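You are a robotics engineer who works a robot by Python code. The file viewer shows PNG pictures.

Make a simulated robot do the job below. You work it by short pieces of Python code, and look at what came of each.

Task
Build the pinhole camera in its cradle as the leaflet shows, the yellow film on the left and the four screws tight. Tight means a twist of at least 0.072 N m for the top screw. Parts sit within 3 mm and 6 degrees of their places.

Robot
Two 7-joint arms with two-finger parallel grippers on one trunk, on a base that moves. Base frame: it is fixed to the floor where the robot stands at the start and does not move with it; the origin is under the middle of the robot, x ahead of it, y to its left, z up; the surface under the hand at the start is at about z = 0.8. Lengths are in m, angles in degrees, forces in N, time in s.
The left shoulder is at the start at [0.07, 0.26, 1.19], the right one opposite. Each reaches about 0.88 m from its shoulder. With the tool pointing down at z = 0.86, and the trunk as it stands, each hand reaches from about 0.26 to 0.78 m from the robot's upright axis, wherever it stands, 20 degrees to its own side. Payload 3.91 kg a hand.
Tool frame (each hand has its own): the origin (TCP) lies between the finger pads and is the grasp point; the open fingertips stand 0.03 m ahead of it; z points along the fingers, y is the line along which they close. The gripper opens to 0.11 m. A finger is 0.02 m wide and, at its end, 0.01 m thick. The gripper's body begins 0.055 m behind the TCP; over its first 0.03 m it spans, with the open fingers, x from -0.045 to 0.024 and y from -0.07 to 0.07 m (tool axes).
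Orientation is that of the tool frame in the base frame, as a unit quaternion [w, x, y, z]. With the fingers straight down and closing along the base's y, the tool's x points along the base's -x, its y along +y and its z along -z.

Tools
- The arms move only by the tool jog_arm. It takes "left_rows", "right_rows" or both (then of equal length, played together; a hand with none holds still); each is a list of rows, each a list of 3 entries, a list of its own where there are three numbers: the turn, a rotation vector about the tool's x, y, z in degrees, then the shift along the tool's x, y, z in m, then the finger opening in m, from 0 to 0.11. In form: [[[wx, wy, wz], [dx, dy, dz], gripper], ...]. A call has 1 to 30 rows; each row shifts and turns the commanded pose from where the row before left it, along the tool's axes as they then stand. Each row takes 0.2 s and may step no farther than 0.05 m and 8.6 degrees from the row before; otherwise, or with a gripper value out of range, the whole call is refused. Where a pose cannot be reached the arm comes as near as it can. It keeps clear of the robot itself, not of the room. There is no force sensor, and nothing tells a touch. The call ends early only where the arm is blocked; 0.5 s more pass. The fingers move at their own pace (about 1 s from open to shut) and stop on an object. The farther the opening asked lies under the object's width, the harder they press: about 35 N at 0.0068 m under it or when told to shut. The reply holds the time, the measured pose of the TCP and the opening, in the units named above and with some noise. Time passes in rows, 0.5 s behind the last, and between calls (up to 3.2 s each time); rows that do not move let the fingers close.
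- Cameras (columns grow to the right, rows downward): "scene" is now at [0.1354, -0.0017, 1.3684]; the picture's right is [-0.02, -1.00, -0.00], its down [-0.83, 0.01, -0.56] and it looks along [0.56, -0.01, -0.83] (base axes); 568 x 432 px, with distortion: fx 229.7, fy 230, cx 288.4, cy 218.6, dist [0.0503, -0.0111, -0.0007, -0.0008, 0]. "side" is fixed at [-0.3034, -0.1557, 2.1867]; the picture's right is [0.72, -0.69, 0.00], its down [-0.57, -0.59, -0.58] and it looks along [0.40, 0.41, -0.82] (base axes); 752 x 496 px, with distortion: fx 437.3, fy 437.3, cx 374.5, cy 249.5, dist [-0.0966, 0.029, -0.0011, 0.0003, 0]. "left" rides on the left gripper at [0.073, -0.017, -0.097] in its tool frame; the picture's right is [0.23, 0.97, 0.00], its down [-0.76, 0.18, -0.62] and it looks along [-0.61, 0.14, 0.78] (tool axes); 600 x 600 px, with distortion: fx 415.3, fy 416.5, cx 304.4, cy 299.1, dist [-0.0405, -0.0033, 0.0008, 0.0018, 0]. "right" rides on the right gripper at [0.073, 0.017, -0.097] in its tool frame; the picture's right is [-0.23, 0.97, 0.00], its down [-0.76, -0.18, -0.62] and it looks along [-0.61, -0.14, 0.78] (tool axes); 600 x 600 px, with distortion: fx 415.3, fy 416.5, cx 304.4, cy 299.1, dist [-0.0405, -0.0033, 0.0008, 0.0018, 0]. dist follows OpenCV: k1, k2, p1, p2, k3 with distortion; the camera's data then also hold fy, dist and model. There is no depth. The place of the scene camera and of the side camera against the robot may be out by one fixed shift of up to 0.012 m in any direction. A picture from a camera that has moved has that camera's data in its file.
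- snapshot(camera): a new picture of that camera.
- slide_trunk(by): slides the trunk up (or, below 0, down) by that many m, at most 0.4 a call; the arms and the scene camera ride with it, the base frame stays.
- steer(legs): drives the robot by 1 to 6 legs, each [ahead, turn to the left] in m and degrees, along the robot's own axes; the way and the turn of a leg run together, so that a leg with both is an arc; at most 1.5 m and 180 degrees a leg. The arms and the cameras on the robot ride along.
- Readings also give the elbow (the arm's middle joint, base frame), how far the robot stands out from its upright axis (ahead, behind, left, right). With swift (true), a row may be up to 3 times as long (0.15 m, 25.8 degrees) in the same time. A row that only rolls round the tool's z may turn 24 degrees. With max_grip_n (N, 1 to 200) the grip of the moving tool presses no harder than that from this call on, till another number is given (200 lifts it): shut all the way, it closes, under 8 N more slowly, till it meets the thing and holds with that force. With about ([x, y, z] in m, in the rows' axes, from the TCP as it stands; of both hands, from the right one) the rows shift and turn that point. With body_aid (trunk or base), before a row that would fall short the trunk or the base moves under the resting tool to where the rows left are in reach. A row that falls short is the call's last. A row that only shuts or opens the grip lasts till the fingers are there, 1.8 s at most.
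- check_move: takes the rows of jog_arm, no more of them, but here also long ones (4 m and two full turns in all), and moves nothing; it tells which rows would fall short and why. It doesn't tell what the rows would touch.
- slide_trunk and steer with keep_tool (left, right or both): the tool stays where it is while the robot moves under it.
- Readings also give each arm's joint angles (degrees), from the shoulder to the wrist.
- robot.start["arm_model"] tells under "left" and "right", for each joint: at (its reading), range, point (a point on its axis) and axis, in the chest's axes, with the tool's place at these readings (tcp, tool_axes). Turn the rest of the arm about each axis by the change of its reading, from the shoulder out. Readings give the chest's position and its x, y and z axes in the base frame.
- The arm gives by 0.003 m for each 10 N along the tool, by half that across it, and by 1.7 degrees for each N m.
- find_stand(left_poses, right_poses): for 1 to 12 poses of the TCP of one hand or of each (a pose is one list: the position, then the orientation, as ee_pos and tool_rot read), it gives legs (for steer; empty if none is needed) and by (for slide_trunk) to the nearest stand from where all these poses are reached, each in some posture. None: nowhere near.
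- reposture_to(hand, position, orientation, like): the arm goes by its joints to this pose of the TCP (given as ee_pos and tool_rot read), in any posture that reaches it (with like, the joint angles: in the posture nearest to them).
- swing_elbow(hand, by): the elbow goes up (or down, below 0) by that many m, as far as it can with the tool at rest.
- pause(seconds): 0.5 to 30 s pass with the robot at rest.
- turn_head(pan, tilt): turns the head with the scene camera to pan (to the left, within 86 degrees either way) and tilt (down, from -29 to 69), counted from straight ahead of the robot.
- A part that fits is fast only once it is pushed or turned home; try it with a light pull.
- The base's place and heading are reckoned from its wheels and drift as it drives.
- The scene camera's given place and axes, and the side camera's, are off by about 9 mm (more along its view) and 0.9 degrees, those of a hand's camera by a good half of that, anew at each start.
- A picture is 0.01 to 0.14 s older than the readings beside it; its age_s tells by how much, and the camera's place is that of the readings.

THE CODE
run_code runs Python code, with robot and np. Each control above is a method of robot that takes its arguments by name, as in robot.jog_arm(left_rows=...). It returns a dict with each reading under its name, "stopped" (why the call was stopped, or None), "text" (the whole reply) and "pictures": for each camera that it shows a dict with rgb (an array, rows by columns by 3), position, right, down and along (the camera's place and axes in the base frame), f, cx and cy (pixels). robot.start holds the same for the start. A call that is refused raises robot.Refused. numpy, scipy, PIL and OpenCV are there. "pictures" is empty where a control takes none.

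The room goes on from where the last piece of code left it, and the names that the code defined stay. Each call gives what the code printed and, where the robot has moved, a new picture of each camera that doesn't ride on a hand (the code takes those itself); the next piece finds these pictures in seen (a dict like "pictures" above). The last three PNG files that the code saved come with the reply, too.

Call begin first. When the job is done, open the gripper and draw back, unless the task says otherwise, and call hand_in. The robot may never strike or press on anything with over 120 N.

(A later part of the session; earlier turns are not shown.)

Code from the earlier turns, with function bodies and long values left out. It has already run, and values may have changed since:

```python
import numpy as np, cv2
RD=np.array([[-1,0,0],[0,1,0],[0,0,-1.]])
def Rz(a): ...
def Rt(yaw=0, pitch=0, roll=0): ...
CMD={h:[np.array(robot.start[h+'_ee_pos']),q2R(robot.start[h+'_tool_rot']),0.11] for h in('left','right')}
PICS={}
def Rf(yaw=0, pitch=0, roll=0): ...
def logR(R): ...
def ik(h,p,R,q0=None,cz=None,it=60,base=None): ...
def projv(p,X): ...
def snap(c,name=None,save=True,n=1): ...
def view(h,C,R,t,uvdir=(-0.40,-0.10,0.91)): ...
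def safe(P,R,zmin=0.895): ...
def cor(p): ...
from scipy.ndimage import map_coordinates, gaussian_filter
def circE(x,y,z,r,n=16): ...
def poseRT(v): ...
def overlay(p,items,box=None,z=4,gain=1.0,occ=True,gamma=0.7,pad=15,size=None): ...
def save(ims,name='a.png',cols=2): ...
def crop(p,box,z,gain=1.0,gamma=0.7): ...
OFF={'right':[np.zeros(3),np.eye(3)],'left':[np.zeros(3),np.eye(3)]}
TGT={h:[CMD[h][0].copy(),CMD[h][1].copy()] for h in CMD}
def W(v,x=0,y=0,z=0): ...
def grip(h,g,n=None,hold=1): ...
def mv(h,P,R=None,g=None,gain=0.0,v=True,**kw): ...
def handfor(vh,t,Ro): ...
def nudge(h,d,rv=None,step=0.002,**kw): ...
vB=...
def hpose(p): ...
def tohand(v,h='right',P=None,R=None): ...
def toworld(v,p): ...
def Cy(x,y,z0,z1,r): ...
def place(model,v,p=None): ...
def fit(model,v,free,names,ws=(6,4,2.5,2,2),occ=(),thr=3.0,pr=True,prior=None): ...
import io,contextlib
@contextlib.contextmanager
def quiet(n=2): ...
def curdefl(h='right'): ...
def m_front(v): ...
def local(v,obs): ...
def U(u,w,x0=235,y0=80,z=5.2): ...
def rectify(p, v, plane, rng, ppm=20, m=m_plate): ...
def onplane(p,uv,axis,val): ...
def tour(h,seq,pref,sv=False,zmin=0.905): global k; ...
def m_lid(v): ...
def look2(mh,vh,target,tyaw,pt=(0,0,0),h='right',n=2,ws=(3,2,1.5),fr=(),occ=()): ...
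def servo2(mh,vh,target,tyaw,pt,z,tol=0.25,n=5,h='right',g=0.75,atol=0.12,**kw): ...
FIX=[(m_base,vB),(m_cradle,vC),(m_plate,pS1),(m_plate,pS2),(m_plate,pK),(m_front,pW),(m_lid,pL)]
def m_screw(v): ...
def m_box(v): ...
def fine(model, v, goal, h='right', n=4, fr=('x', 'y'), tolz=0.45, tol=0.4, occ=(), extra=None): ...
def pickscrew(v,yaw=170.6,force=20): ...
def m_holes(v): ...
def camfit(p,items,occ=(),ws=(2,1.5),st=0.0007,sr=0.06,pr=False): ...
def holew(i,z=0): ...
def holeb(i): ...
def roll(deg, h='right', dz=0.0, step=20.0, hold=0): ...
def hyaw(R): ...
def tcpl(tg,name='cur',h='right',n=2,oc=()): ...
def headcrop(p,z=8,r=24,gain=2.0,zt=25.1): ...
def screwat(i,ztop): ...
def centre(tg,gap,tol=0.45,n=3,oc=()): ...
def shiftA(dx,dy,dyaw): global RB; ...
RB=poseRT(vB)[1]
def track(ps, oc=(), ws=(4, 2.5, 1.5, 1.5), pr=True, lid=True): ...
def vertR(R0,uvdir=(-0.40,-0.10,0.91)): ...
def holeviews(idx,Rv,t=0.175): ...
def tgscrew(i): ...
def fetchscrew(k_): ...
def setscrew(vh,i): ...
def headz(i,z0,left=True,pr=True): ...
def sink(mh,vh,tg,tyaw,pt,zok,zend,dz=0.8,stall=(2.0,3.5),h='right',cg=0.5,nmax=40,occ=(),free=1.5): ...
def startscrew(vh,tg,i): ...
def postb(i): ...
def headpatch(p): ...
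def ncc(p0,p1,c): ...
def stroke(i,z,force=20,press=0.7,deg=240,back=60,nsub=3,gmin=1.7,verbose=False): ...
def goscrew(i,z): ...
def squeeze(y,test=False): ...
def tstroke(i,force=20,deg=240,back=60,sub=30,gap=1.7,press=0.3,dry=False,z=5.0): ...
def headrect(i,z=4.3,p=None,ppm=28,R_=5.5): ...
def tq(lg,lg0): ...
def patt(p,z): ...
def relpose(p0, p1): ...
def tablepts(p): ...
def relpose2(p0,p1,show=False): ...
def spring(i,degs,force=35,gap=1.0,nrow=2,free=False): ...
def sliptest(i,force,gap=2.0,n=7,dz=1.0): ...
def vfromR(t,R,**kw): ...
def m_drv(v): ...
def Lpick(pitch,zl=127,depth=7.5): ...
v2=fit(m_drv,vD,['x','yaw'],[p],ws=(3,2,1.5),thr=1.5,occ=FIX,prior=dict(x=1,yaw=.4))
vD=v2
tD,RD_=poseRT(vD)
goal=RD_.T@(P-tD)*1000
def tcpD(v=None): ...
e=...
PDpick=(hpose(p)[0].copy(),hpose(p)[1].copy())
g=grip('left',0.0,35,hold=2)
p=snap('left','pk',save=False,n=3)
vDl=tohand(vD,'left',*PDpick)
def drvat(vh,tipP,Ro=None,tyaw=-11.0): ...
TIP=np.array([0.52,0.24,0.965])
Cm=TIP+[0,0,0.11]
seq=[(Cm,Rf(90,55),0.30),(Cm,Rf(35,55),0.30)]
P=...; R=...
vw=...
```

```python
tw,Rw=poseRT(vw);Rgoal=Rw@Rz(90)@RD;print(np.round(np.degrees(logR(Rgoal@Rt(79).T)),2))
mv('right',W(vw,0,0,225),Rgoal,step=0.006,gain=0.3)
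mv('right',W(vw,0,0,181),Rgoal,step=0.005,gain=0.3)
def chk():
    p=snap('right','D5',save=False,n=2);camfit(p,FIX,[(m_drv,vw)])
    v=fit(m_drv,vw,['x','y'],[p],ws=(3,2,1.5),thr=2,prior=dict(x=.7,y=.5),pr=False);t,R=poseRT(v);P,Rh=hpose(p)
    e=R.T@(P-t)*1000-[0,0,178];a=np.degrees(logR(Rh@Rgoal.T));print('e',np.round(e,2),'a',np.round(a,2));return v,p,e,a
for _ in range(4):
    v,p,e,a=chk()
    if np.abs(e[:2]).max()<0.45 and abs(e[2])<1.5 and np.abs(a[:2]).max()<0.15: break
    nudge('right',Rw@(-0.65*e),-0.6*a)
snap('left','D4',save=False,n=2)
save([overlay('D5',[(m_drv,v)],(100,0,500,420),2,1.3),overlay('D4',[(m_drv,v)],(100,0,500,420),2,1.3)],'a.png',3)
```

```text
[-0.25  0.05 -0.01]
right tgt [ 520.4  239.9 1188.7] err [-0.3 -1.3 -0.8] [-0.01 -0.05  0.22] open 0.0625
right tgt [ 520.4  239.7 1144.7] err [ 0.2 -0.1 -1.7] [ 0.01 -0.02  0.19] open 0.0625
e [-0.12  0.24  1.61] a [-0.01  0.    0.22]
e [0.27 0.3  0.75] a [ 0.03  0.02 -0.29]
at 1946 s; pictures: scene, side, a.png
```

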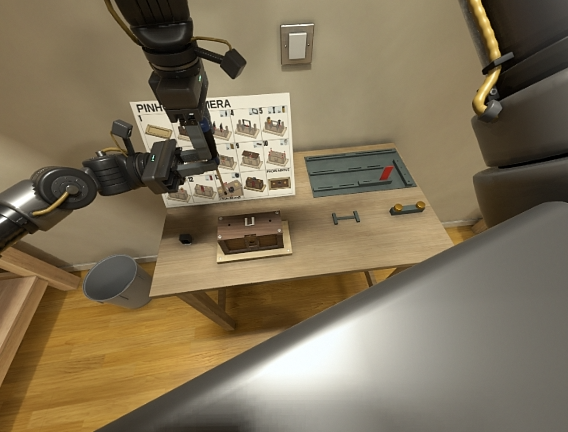

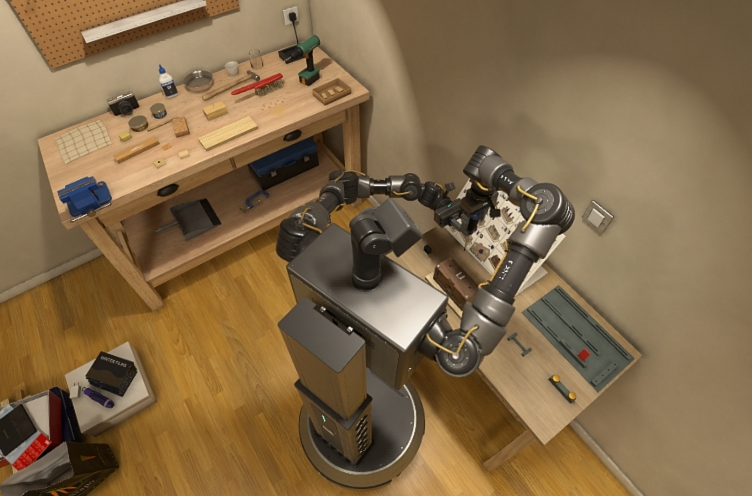

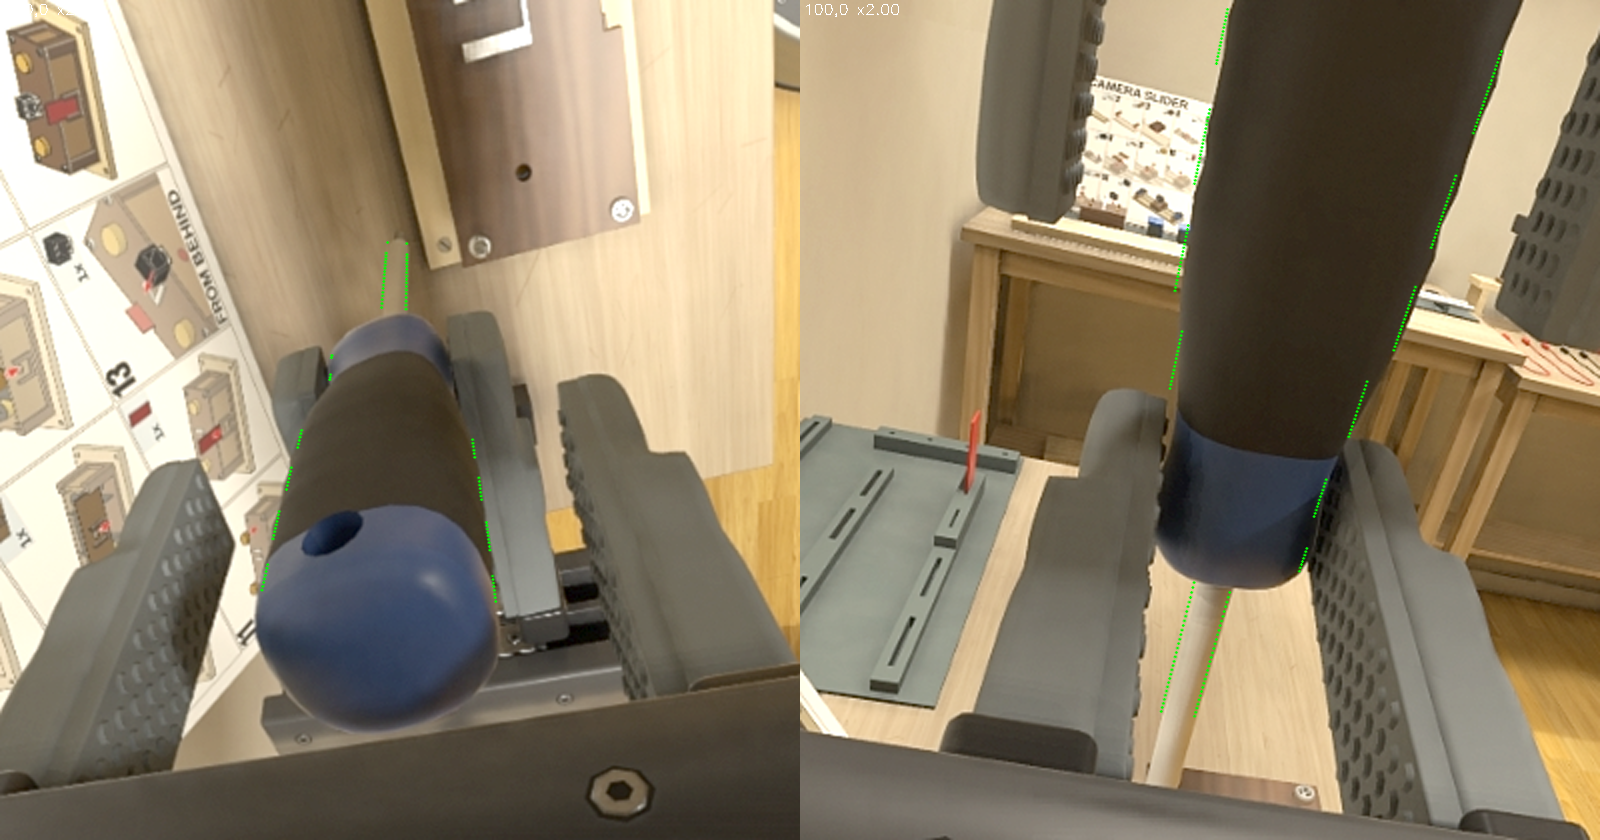

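```python
HO=dict(left=(CMD['left'][0].copy(),CMD['left'][1].copy()),tl=[x.copy() for x in TGT['left']],tr=[x.copy() for x in TGT['right']])
vDr=tohand(v,'right',*hpose(p));print({k_:round(float(vDr[k_]),2) for k_ in('x','y','z','yaw','rx','ry')})
g=grip('right',0.0,35,hold=2)
if not 0.026<g<0.036: raise RuntimeError('opening')
grip('left',0.065)
nudge('left',-CMD['left'][1][:,2]*50,step=0.01);nudge('left',-CMD['left'][1][:,2]*90,step=0.03)
grip('left',0.11)
C=TIP+[0,0,0.03];R=Rf(-101,105);P=view('left',C,R,0.24);print(P,ik('left',P,R)[:3])
mv('left',P,R,hold=1)
p=snap('right','E1',save=False,n=3);camfit(p,FIX,[(m_drv,vDr)]);q=snap('left','E1l',save=False,n=4);q['pair']=p;camfit(q,FIX,[(m_drv,vDr)],pr=True)
save([overlay('E1',[(m_drv,vDr)],(100,0,500,420),2,1.3),overlay('E1l',[(m_drv,vDr)]+FIX,(100,0,500,420),2,1.3)],'a.png',3)
```

```text
{'x': 0.39, 'y': 0.19, 'z': 178.75, 'yaw': -90.29, 'rx': 179.97, 'ry': 0.02}
opening 0.0326 
opening 0.0655 
opening 0.1093 
[0.5506 0.3606 0.9863] (array([  59.,   22.,  -88.,   55.,   10.,   81., -107.]), 0.0, 34)
left tgt [550.6 360.6 986.3] err [-2.1 -1.9 -1.7] [-0.01 -0.16 -0.01] open 0.1093
cam d [ 0.26 -0.11  0.22] [-0.01 -0.01  0.02] sd [0.36 0.56 0.37] n 362 med 0.18
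at 1954 s; pictures: scene, side, a.png
```

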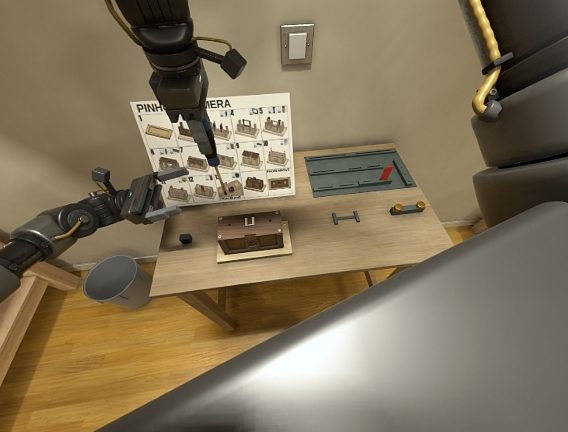

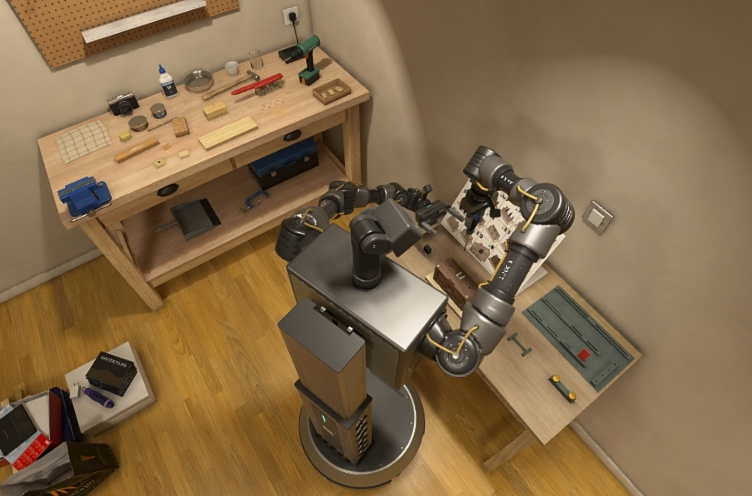

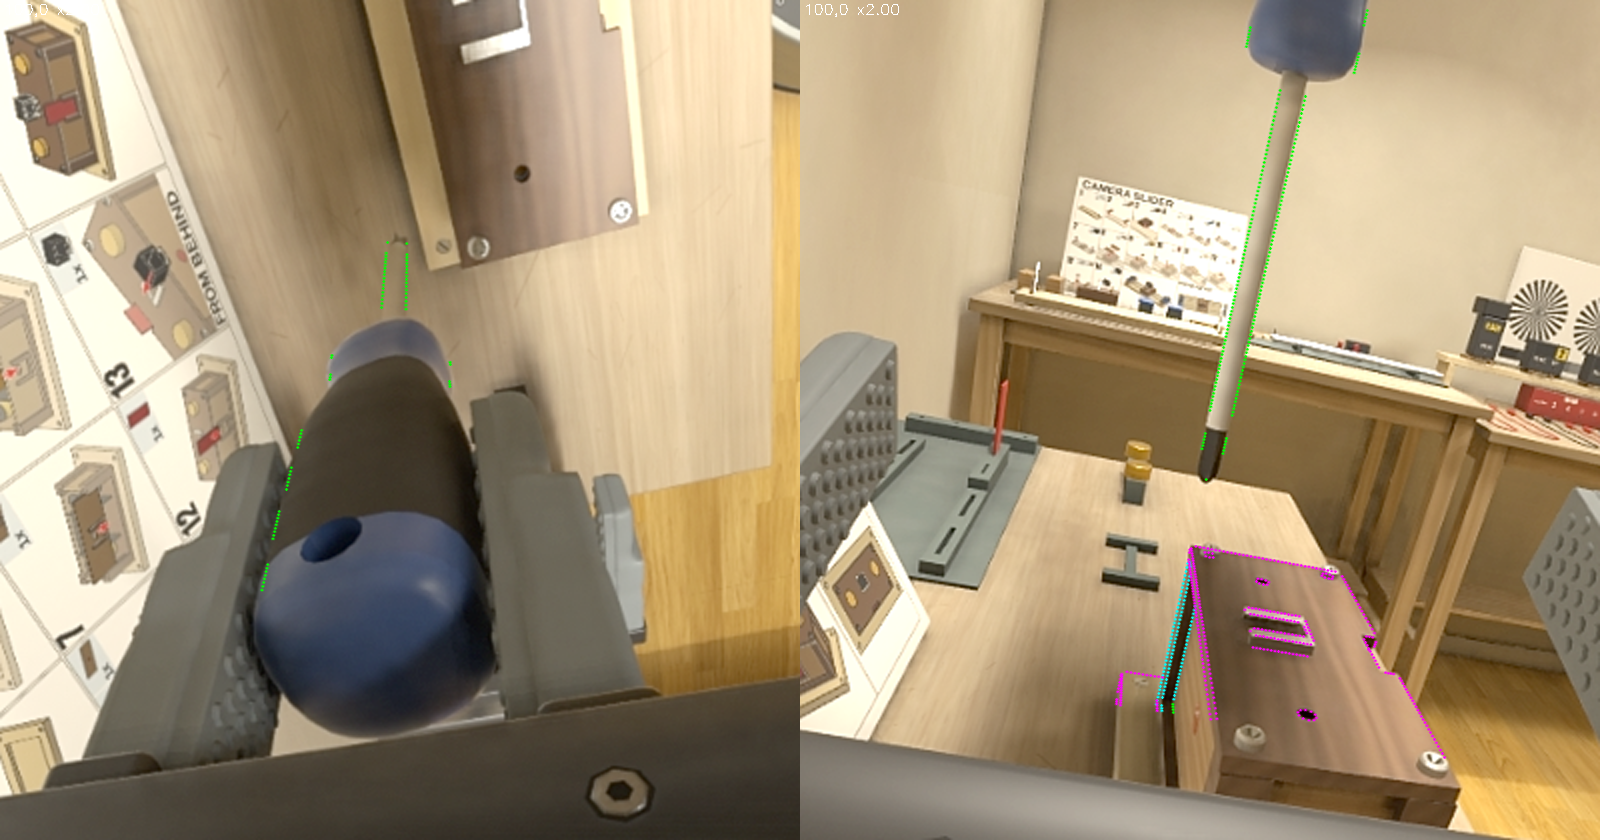

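```python
C=TIP+[0,0,0.005];R=Rf(-101,112);P=view('left',C,R,0.155);print(P,ik('left',P,R)[:3])
mv('left',P,R,step=0.02,hold=1)
names=[];ims=[]
for j in range(9):
    if j: roll(-22.5)
    p=snap('right','E%d'%j,save=False,n=2);camfit(p,FIX,[(m_drv,vDr)]);q=snap('left','El%d'%j,save=False,n=6);q['pair']=p;camfit(q,FIX,[(m_drv,vDr)]);names+=['E%d'%j,'El%d'%j]
vDr=fit(m_drv,vDr,['x','y','z','rx','ry'],names,ws=(4,3,2,1.5),thr=2,prior=dict(x=2,y=2,z=1.5,rx=1,ry=1))
for j in range(9):
    q=PICS['El%d'%j];t=place(m_drv,vDr,q)[2];u,w=projv(cor(q),t)[0].astype(int);ims.append(overlay(q,[(m_drv,vDr)] if j==8 else [],(u-18,w-48,u+22,w+10),9,2.5,gamma=0.6))
save(ims,'a.png',5)
```

```text
[0.5257 0.2772 0.9436] (array([  51.,   12.,  -86.,   50.,   16.,   80., -109.]), 0.0, 35)
left tgt [525.7 277.2 943.6] err [-0.8 -0.9 -0.6] [-0.01  0.12  0.09] open 0.1093
x=-0.86(0.05) y=0.31(0.03) z=179.02(0.13) rx=180.22(0.06) ry=-0.25(0.04) | n 1748 med 0.28
at 1962 s; pictures: scene, side, a.png
```

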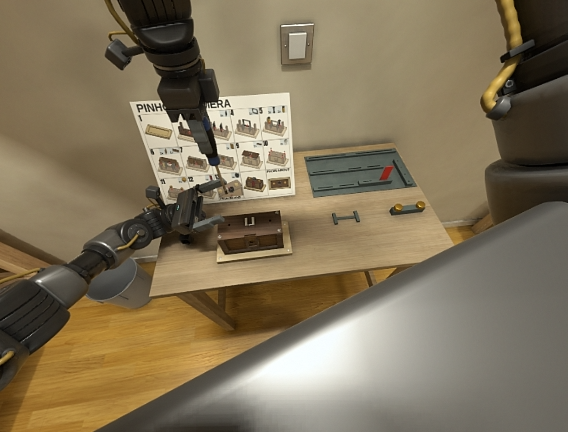

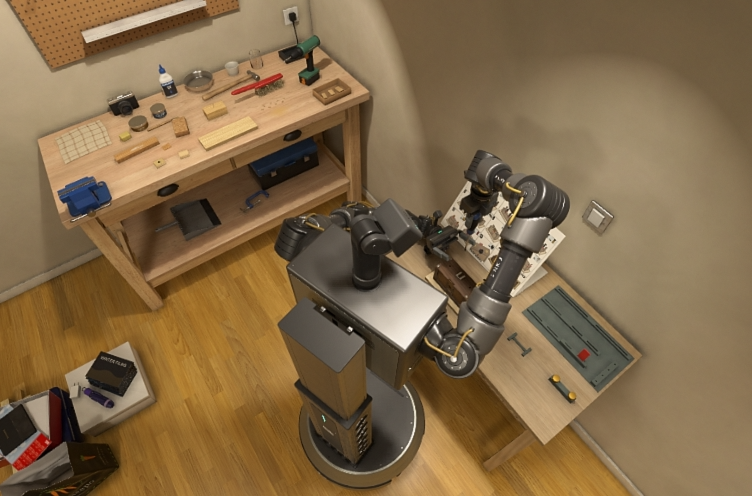

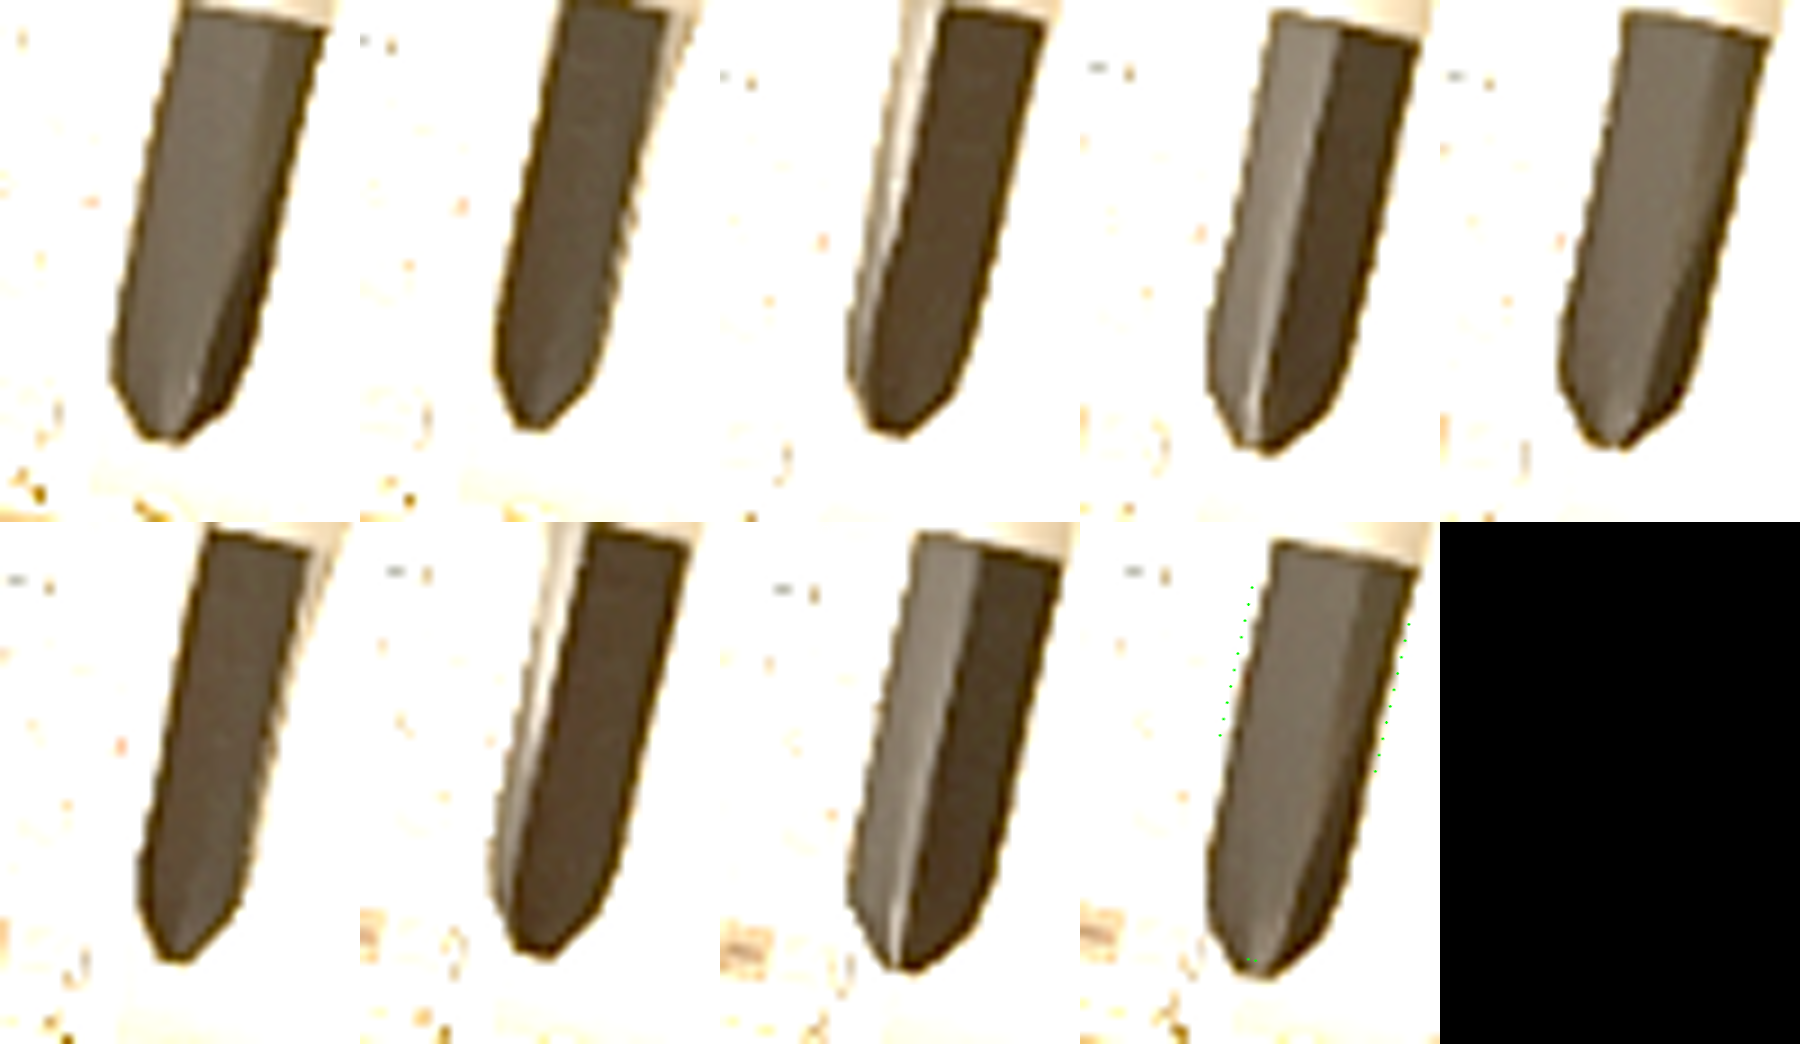

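```python
vDr['z']+=0.7
q=PICS['El3'];t=place(m_drv,vDr,q)[2];o=np.array(cor(q)['position'])-t;azc=np.degrees(np.arctan2(o[1],o[0]));print('az cam',azc,'hand yaw',hyaw(hpose(PICS['E3'])[1])%360)
# ridge position between the two silhouettes
for j in (2,3,4,6,7,8):
    q=PICS['El%d'%j];_,_,t,R=place(m_drv,vDr,q);o=np.array(cor(q)['position'])-t;o[2]=0;o/=np.linalg.norm(o);s_=np.cross([0,0,1],o)
    a=np.arange(-4,4.01,0.1);pf=0
    for z in (8,9,10,11,12):
        uv=projv(cor(q),t+R[:,2]*z/1000+a[:,None]*s_/1000);pf=pf+map_coordinates(q['rgb'].mean(2),[uv[:,1],uv[:,0]],order=3)/5
    print(j,round(hyaw(hpose(PICS['E%d'%j])[1])%360,1),np.round(pf[::3]).astype(int))
ims=[headrect(i,4.3,PICS[n]) for n in('R83','R82','R84') for i in(0,1)]
save(ims,'a.png',6)
```

```text
az cam 72.97604960577591 hand yaw 146.2788356168392
2 124.1 [216 222 233 229 128  45  47  73  77  28   7  12  12  12  12  12  12  12  12  12   9   7  66 152 158 150 150]
3 146.3 [196 188 217 236 144  38  25  34  34  36  38  43  43  20   8  11  11  10  11  11  11  10   5  21 114 168 153]
4 169.0 [211 209 223 237 155  36  15  25  25  26  26  26  26  26  26  26  26  23  21  18  14   8   7  85 161 154 149]
6 213.9 [205 207 199 213 200  81  36  76  81  26   6  11  12  11  12  12  12  12  12  12   9   5  57 141 154 146 147]
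7 236.4 [207 200 206 218 125  25  26  31  32  34  36  41  40  15   6   9   9   9   9  10  10   8   4  31 114 152 142]
8 258.9 [203 206 203 218 157  28  16  24  24  25  25  25  25  26  25  26  24  20  17  16  13   7   9  78 149 151 146]
no edges
no edges
at 1962 s; pictures: a.png
```

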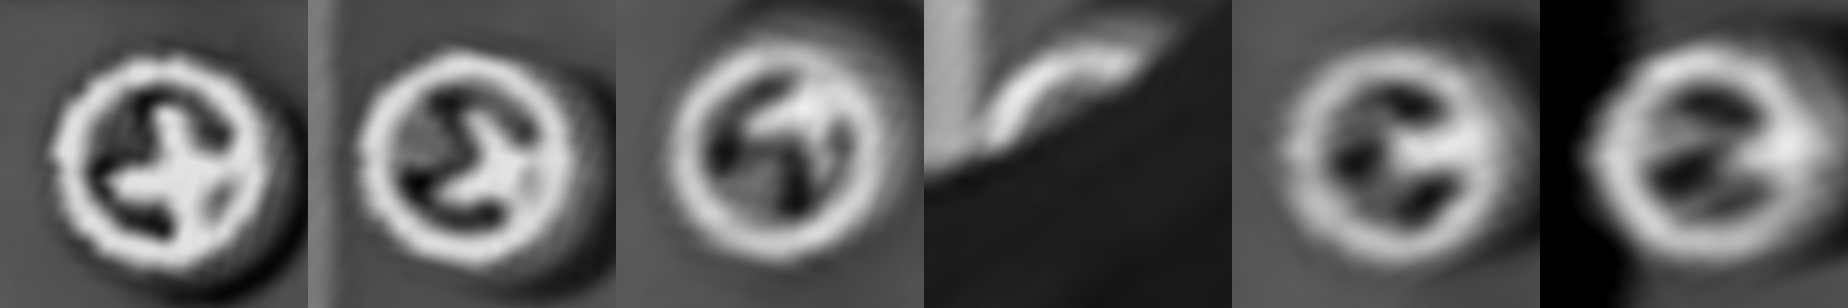

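```python
SLOT={0:3.0,1:19.0,2:-4.0,3:-22.0};BL=6.0;HT=4.3
def m_head(v): return circE(0,0,-0.5,4.25,12),[Cy(0,0,-4.2,-0.5,4.3)]
def headv(i):
    c=postb(i);P=W(vB,c[0],c[1],c[2]+HT)*1000;return dict(x=P[0],y=P[1],z=P[2],yaw=0)
def dyaw(i): return 225+(SLOT[i]-BL-225)%90
def dlook(i,n=2):
    tg=postb(i)+[0,0,HT];Rh=OFF['right'][1]@CMD['right'][1];ty=np.degrees(np.arctan2(*((RB.T@Rh@poseRT(vDr)[1])[[1,0],0])))
    v,e,a=look2(m_drv,vDr,tg,ty,n=n,occ=[(m_head,headv(j)) for j in range(4)]);return e,a
def dservo(i,z,tol=0.3,n=6):
    for k_ in range(n+1):
        e,a=dlook(i)
        if (np.abs(e[:2]).max()<tol and abs(e[2]-z)<0.7 and np.abs(a[:2]).max()<0.3) or k_==n: return e,a
        c=-0.6*e;c[2]=(z-e[2])*(0.9 if abs(z-e[2])>2 else 0.6);da=np.r_[np.where(np.abs(a[:2])>0.25,-0.6*a[:2],0),0]
        nudge('right',RB@(c-np.cross(np.radians(da),[0,0,-179.7])),RB@da if da.any() else None)
def dshow(i,name='b.png'):
    c=W(vB,*(postb(i)+[0,0,HT]));q=PICS['cur2'];u,w=projv(cor(q),c)[0].astype(int);p=PICS['cur'];u2,w2=projv(cor(p),c)[0].astype(int)
    ims=[crop(q,(u-22,w-36,u+22,w+18),10,1.6),overlay(q,[(m_drv,vDr),(m_head,headv(i))]+FIX,(u-22,w-36,u+22,w+18),10,1.6),overlay(p,[(m_drv,vDr),(m_head,headv(i))]+FIX,(u2-27,w2-27,u2+27,w2+27),10,1.6)]
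    if name: save(ims,name,3)
    return ims
def lwatch(i,yaw=-97,pitch=68,t=0.2):
    C=W(vB,*(postb(i)+[0,0,HT]));R=Rf(yaw,pitch);P=view('left',C,R,t);print('left',np.round(P,3),safe(P,R,0.910),ik('left',P,R)[1:3])
    if not safe(P,R,0.910): raise RuntimeError('unsafe')
    mv('left',P,R,step=0.02,hold=1,v=False)
def dhover(i,z):
    c=postb(i);Rh=Rt(dyaw(i));Ro=Rh@poseRT(vDr)[1];ro=np.cross(Ro[:,2],[0,0,1]);Rh=cv2.Rodrigues(ro)[0]@Rh
    mv('right',W(vB,c[0],c[1],c[2]+HT+z)-Rh@poseRT(vDr)[0],Rh,step=0.012,gain=0.4,v=False)
nudge('left',-CMD['left'][1][:,2]*70+[0,0,30],step=0.02)
lwatch(0)
dhover(0,35);dhover(0,10)
e,a=dservo(0,5);dshow(0)
```

```text
left [0.512 0.347 0.941] True (0.0, 42)
e [-0.32  0.46 10.53] a [ 0.03 -0.06 -0.07] defl [-0.2 -0.   0.5] n 605 150 sd [0.21 0.31 0.47] md 0.30
e [ 0.23 -0.52  4.82] a [ 0.02 -0.01 -0.1 ] defl [ 0.3 -0.7 -0.3] n 607 155 sd [0.21 0.31 0.47] md 0.29
e [ 0.12 -0.47  4.96] a [ 0.05 -0.01 -0.1 ] defl [ 0.4 -1.  -0.2] n 611 154 sd [0.21 0.31 0.46] md 0.25
e [ 0.45 -0.26  4.44] a [ 0.03 -0.01 -0.12] defl [ 0.8 -1.1 -0.8] n 605 154 sd [0.21 0.31 0.45] md 0.25
e [ 0.46 -0.25  4.38] a [ 0.03 -0.01 -0.12] defl [ 1.  -1.2 -1.2] n 606 154 sd [0.21 0.31 0.46] md 0.25
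e [ 0.67 -0.01  5.06] a [ 0.04 -0.01 -0.13] defl [ 1.5 -1.1 -0.9] n 609 154 sd [0.21 0.31 0.45] md 0.25
e [-0.19 -0.66  5.25] a [ 0.05 -0.02 -0.09] defl [ 1.  -1.8 -0.6] n 612 154 sd [0.21 0.31 0.47] md 0.27
at 1971 s; pictures: scene, side, b.png
```

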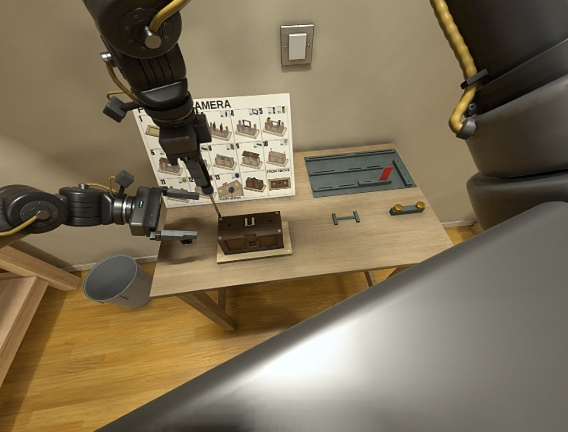

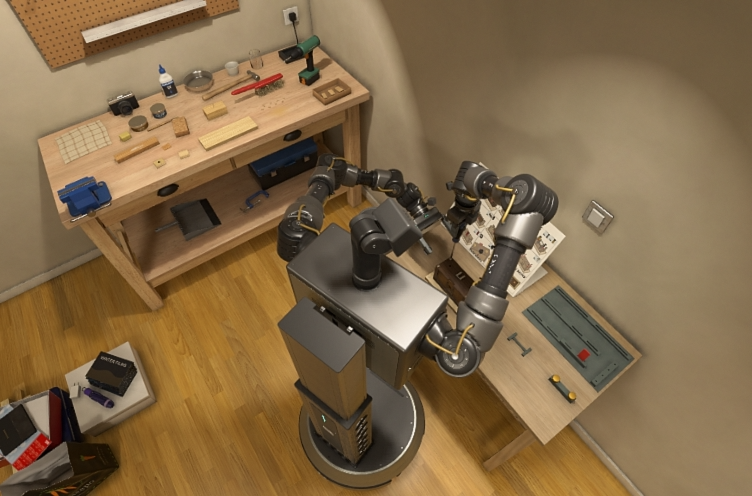

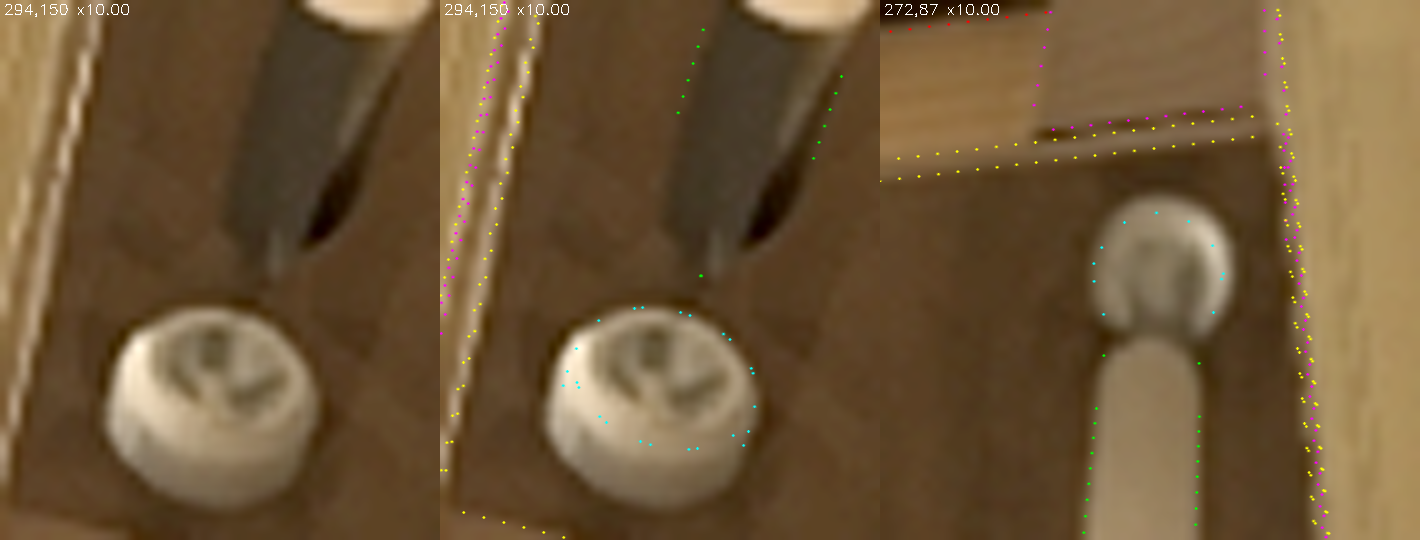

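```python
def lagnow(n=2):
    p=snap('right','cur',save=False,n=n);camfit(p,FIX,[(m_drv,vDr)]);return np.degrees(logR(hpose(p)[1].T@OFF['right'][1]@CMD['right'][1]))[2]
def drysweep(n=16,d=3.0):
    o=[]
    for j in range(n): roll(d);o.append(lagnow())
    roll(-n*d-6);roll(6);o=np.array(o);print('dry lag mean %.3f sd %.3f'%(o.mean(),o.std()));return o
def dsink(i,push=3.0):
    with quiet(1): e,a=dservo(i,2.0,tol=0.35,n=5)
    d0=curdefl()[2];low=e[2];s=0
    for j in range(16):
        c=np.where(np.abs(e[:2])>0.3,-0.5*np.clip(e[:2],-1,1),0)*(1 if e[2]>-0.5 else 0.3)
        nudge('right',RB@np.r_[c,-0.9],step=0.0005);s+=0.9;e,a=dlook(i,n=1)
        if e[2]<low-0.3: s=max(0,s-(low-e[2]));low=e[2]
        if s>push: break
    print('stall',round(s,1));return e,s
DRY={0:drysweep()}
e,s_=dsink(0);dlook(0,n=4);dshow(0)
```

```text
dry lag mean 0.100 sd 0.097
(4 lines)
e [ 0.26 -0.14  1.43] a [ 0.08  0.22 -0.01] defl [ 1.6 -0.8 -0.7] n 593 158 sd [0.2  0.3  0.44] md 0.22
e [ 0.36 -0.13  1.32] a [ 0.08  0.22 -0.02] defl [ 1.7 -0.8  0.1] n 594 158 sd [0.2  0.3  0.44] md 0.22
e [-0.67  0.    0.59] a [ 0.06  0.21 -0.01] defl [ 0.8 -0.6  0.3] n 604 160 sd [0.21 0.3  0.44] md 0.25
e [-0.51 -0.41 -0.69] a [0.05 0.23 0.02] defl [ 0.7 -1.  -0.1] n 609 160 sd [0.2  0.3  0.44] md 0.24
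e [ 0.94 -0.24 -1.6 ] a [0.06 0.21 0.05] defl [ 2.  -0.9 -0.1] n 593 158 sd [0.2  0.3  0.46] md 0.24
e [ 0.21 -0.04 -1.99] a [ 0.11  0.22 -0.  ] defl [ 1.4 -0.8  0.4] n 601 157 sd [0.2  0.3  0.47] md 0.27
e [ 0.27  0.08 -3.04] a [ 0.08  0.19 -0.02] defl [ 1.4 -0.6  0.3] n 595 158 sd [0.2  0.3  0.46] md 0.26
e [ 0.27  0.09 -3.3 ] a [ 0.06 -0.01 -0.11] defl [ 0.8 -0.5  0.9] n 600 158 sd [0.2  0.3  0.46] md 0.24
e [ 0.25  0.12 -3.37] a [ 0.02  0.26 -0.07] defl [ 1.6 -0.4  1.7] n 591 158 sd [0.2  0.3  0.45] md 0.23
e [ 0.35  0.18 -3.2 ] a [0.03 0.32 0.  ] defl [ 1.9 -0.4  2.8] n 588 158 sd [0.2  0.3  0.46] md 0.26
stall 3.3
e [ 0.35  0.18 -3.2 ] a [0.03 0.32 0.  ] defl [ 1.9 -0.4  2.8] n 593 158 sd [0.2  0.3  0.46] md 0.26
at 1990 s; pictures: scene, side, b.png
```

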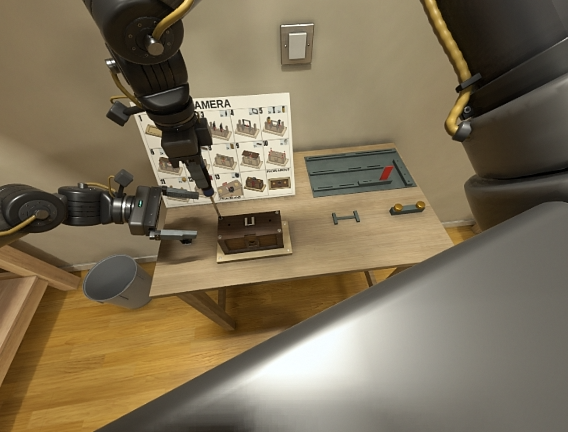

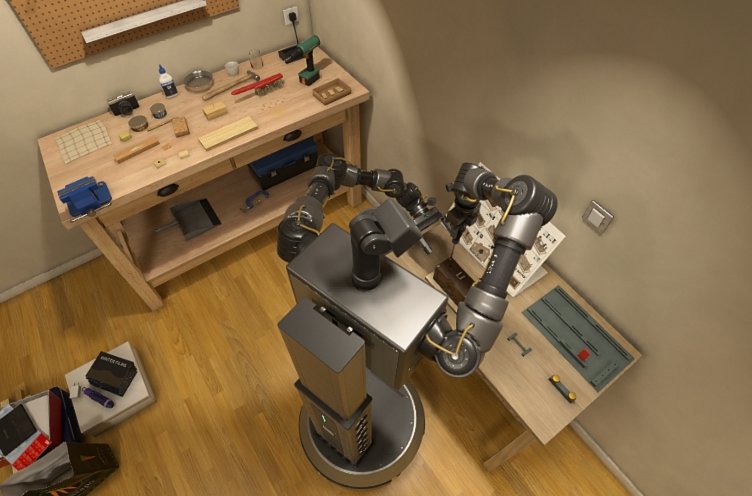

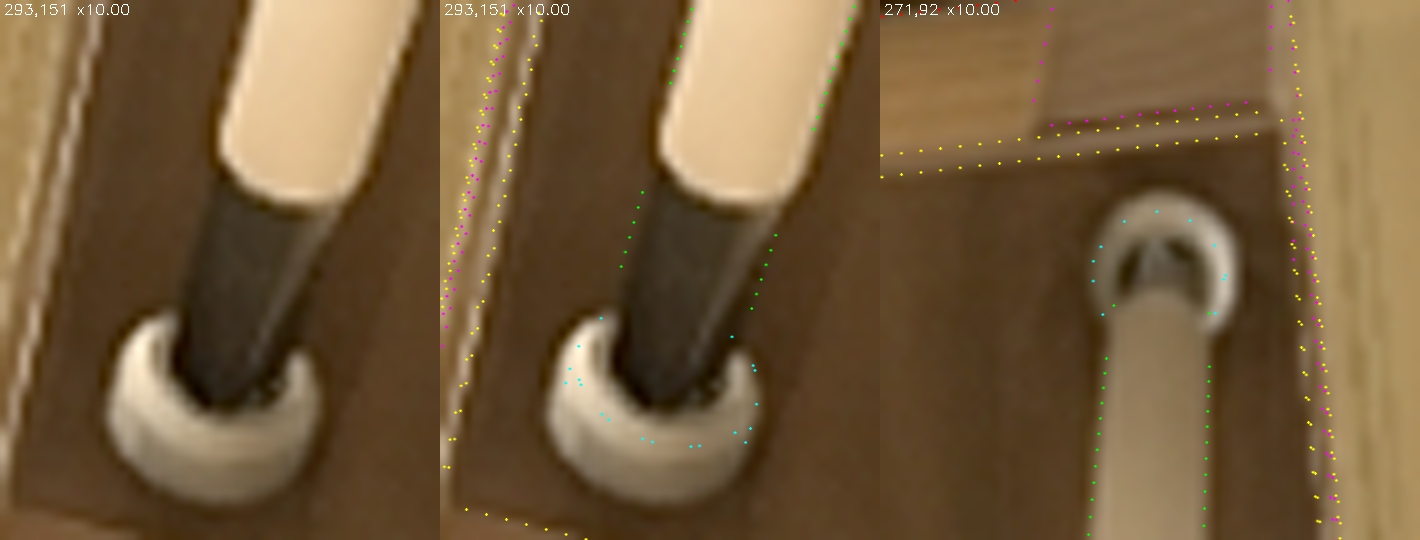

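```python
def dturn(i,n,d=3.0,lim=0.40):
    base=DRY[i].mean();L=[];Z=[];ims=[]
    for j in range(n):
        roll(d)
        with contextlib.redirect_stdout(io.StringIO()): e,a=dlook(i,n=2)
        L.append(np.degrees(logR(hpose(PICS['cur'])[1].T@OFF['right'][1]@CMD['right'][1]))[2]-base);Z.append(e[2])
        if j%4==0 or j==n-1: ims.append(dshow(i,None)[0])
        if (len(L)>=4 and np.mean(L[-4:])>lim) or e[2]>Z[0]+1.5: print('stop at',(j+1)*d);break
    L=np.array(L);print('lag-base',np.round(L,2));print('tip z',np.round(Z,1));print('last 8: %.3f N m +- %.3f'%(L[-8:].mean()/1.7,L[-8:].std()/1.7/np.sqrt(7)),'all after 4: %.3f'%(L[4:].mean()/1.7))
    return L,ims
LT={};LT[0],ims=dturn(0,16);save(ims,'a.png',5)
def dout(i,back=4):
    roll(-back);nudge('right',[0,0,14],step=0.002)
    with quiet(1): dlook(i,n=5)
dout(0);dshow(0)
```

```text
stop at 21.0
lag-base [ 0.12  0.24 -0.04  0.18  0.47  0.52  0.53]
tip z [-3.2 -3.4 -3.7 -3.5 -3.4 -3.7 -3.6]
last 8: 0.170 N m +- 0.045 all after 4: 0.297
(1 lines)
e [-0.01 -0.09  8.42] a [-0.07  0.22 -0.08] defl [ 1.3 -0.5  0.4] n 711 151 sd [0.19 0.31 0.45] md 0.26
at 1996 s; pictures: scene, side, a.png, b.png
```

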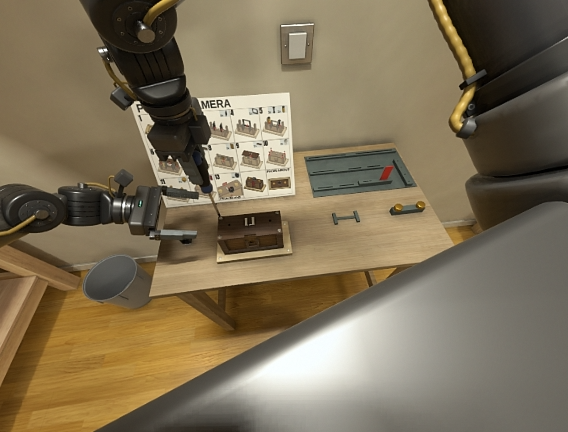

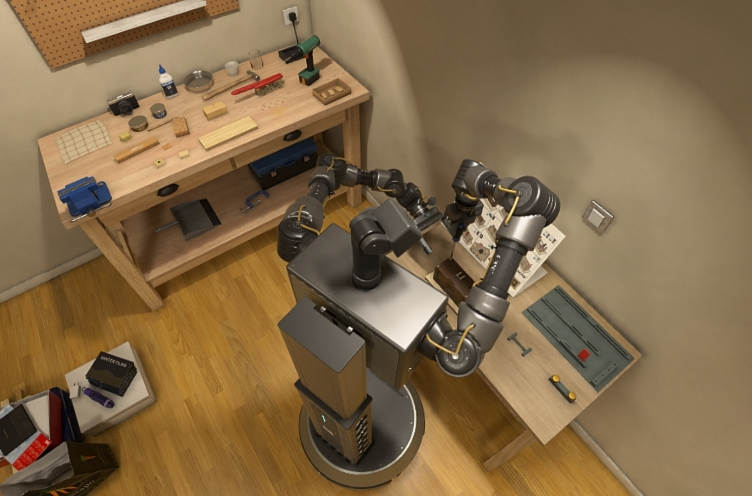

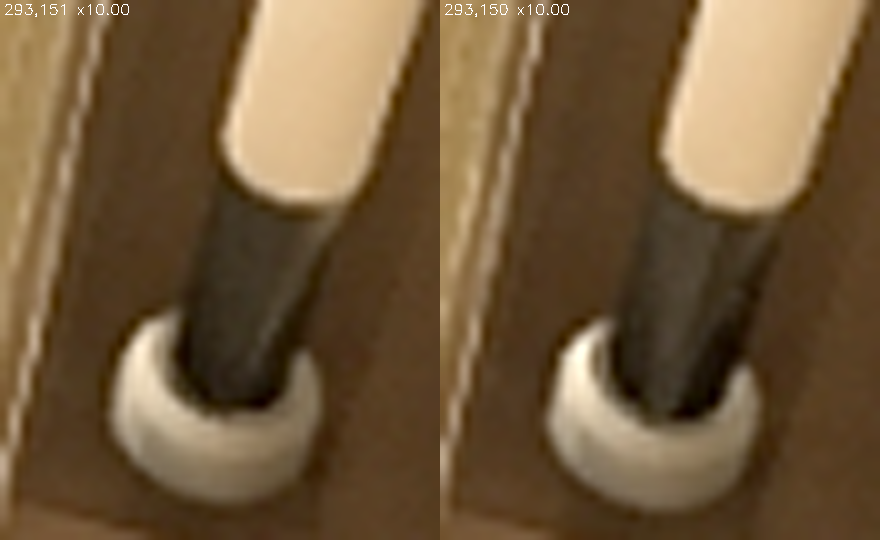

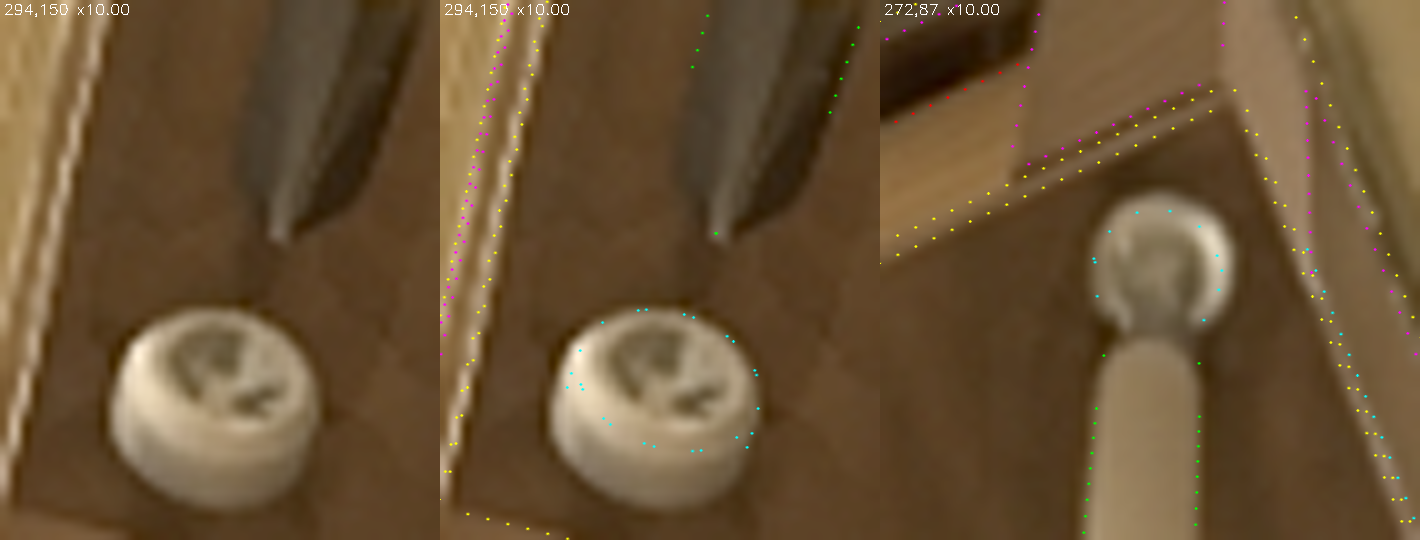

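```python
def dturn(i,n,d=2.5):
    base=DRY[i].mean();L=[];Z=[]
    for j in range(n):
        roll(d)
        with contextlib.redirect_stdout(io.StringIO()): e,a=dlook(i,n=2)
        L.append(np.degrees(logR(hpose(PICS['cur'])[1].T@OFF['right'][1]@CMD['right'][1]))[2]-base);Z.append(e[2])
        if (len(L)>=3 and np.mean(L[-3:])>0.26) or (len(L)>=2 and np.mean(L[-2:])>0.35) or e[2]>Z[0]+1.5: break
    L=np.array(L);print('turned',(j+1)*d,'lag-base',np.round(L,2));print('tip z',np.round(Z,1));print('last 3: %.3f N m'%(L[-3:].mean()/1.7))
    return L
def dscrew(i):
    dhover(i,35);dhover(i,10)
    with quiet(1): e,a=dservo(i,6,tol=0.5,n=3);dlook(i,n=5)
    ims=[dshow(i,None)[0]];DRY[i]=drysweep(14,2.5)
    with quiet(4): e,s_=dsink(i)
    ims.append(dshow(i,None)[0])
    if e[2]>-2.3: save(ims,'a.png',4);raise RuntimeError('not seated')
    LT[i]=dturn(i,18);ims.append(dshow(i,None)[0]);dout(i);ims.append(dshow(i,None)[0]);save(ims,'a.png',4)
nudge('right',[0,0,25],step=0.01)
lwatch(1)
dscrew(1)
```

```text
left [0.457 0.356 0.941] True (0.0, 40)
(5 lines)
e [-0.29 -0.11  6.16] a [0.2  0.15 0.19] defl [ 0.3 -1.3  0.4] n 557 149 sd [0.22 0.3  0.46] md 0.27
dry lag mean 0.047 sd 0.142
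(12 lines)
e [ 0.18  0.18 -3.03] a [-0.36 -0.01 -0.24] defl [1.4 0.1 1.6] n 580 156 sd [0.21 0.29 0.45] md 0.24
e [ 0.16  0.2  -2.96] a [-0.26  0.03 -0.26] defl [ 1.5 -0.2  2.6] n 578 156 sd [0.21 0.29 0.45] md 0.25
e [ 0.15  0.23 -2.97] a [-0.3   0.02 -0.26] defl [ 1.4 -0.   3.5] n 574 156 sd [0.21 0.29 0.45] md 0.24
stall 3.2
turned 30.0 lag-base [ 0.19  0.12 -0.24 -0.23  0.31  0.1   0.27  0.03  0.17  0.13  0.43  0.37]
tip z [-3.3 -3.7 -3.6 -3.5 -4.1 -3.9 -3.6 -3.6 -3.4 -3.3 -3.6 -3.5]
last 3: 0.184 N m
(1 lines)
e [-1.15 -0.81  8.78] a [-0.24  0.28  0.16] defl [ 1.  -1.5  1.2] n 565 149 sd [0.23 0.3  0.43] md 0.35
at 2028 s; pictures: scene, side, a.png
```

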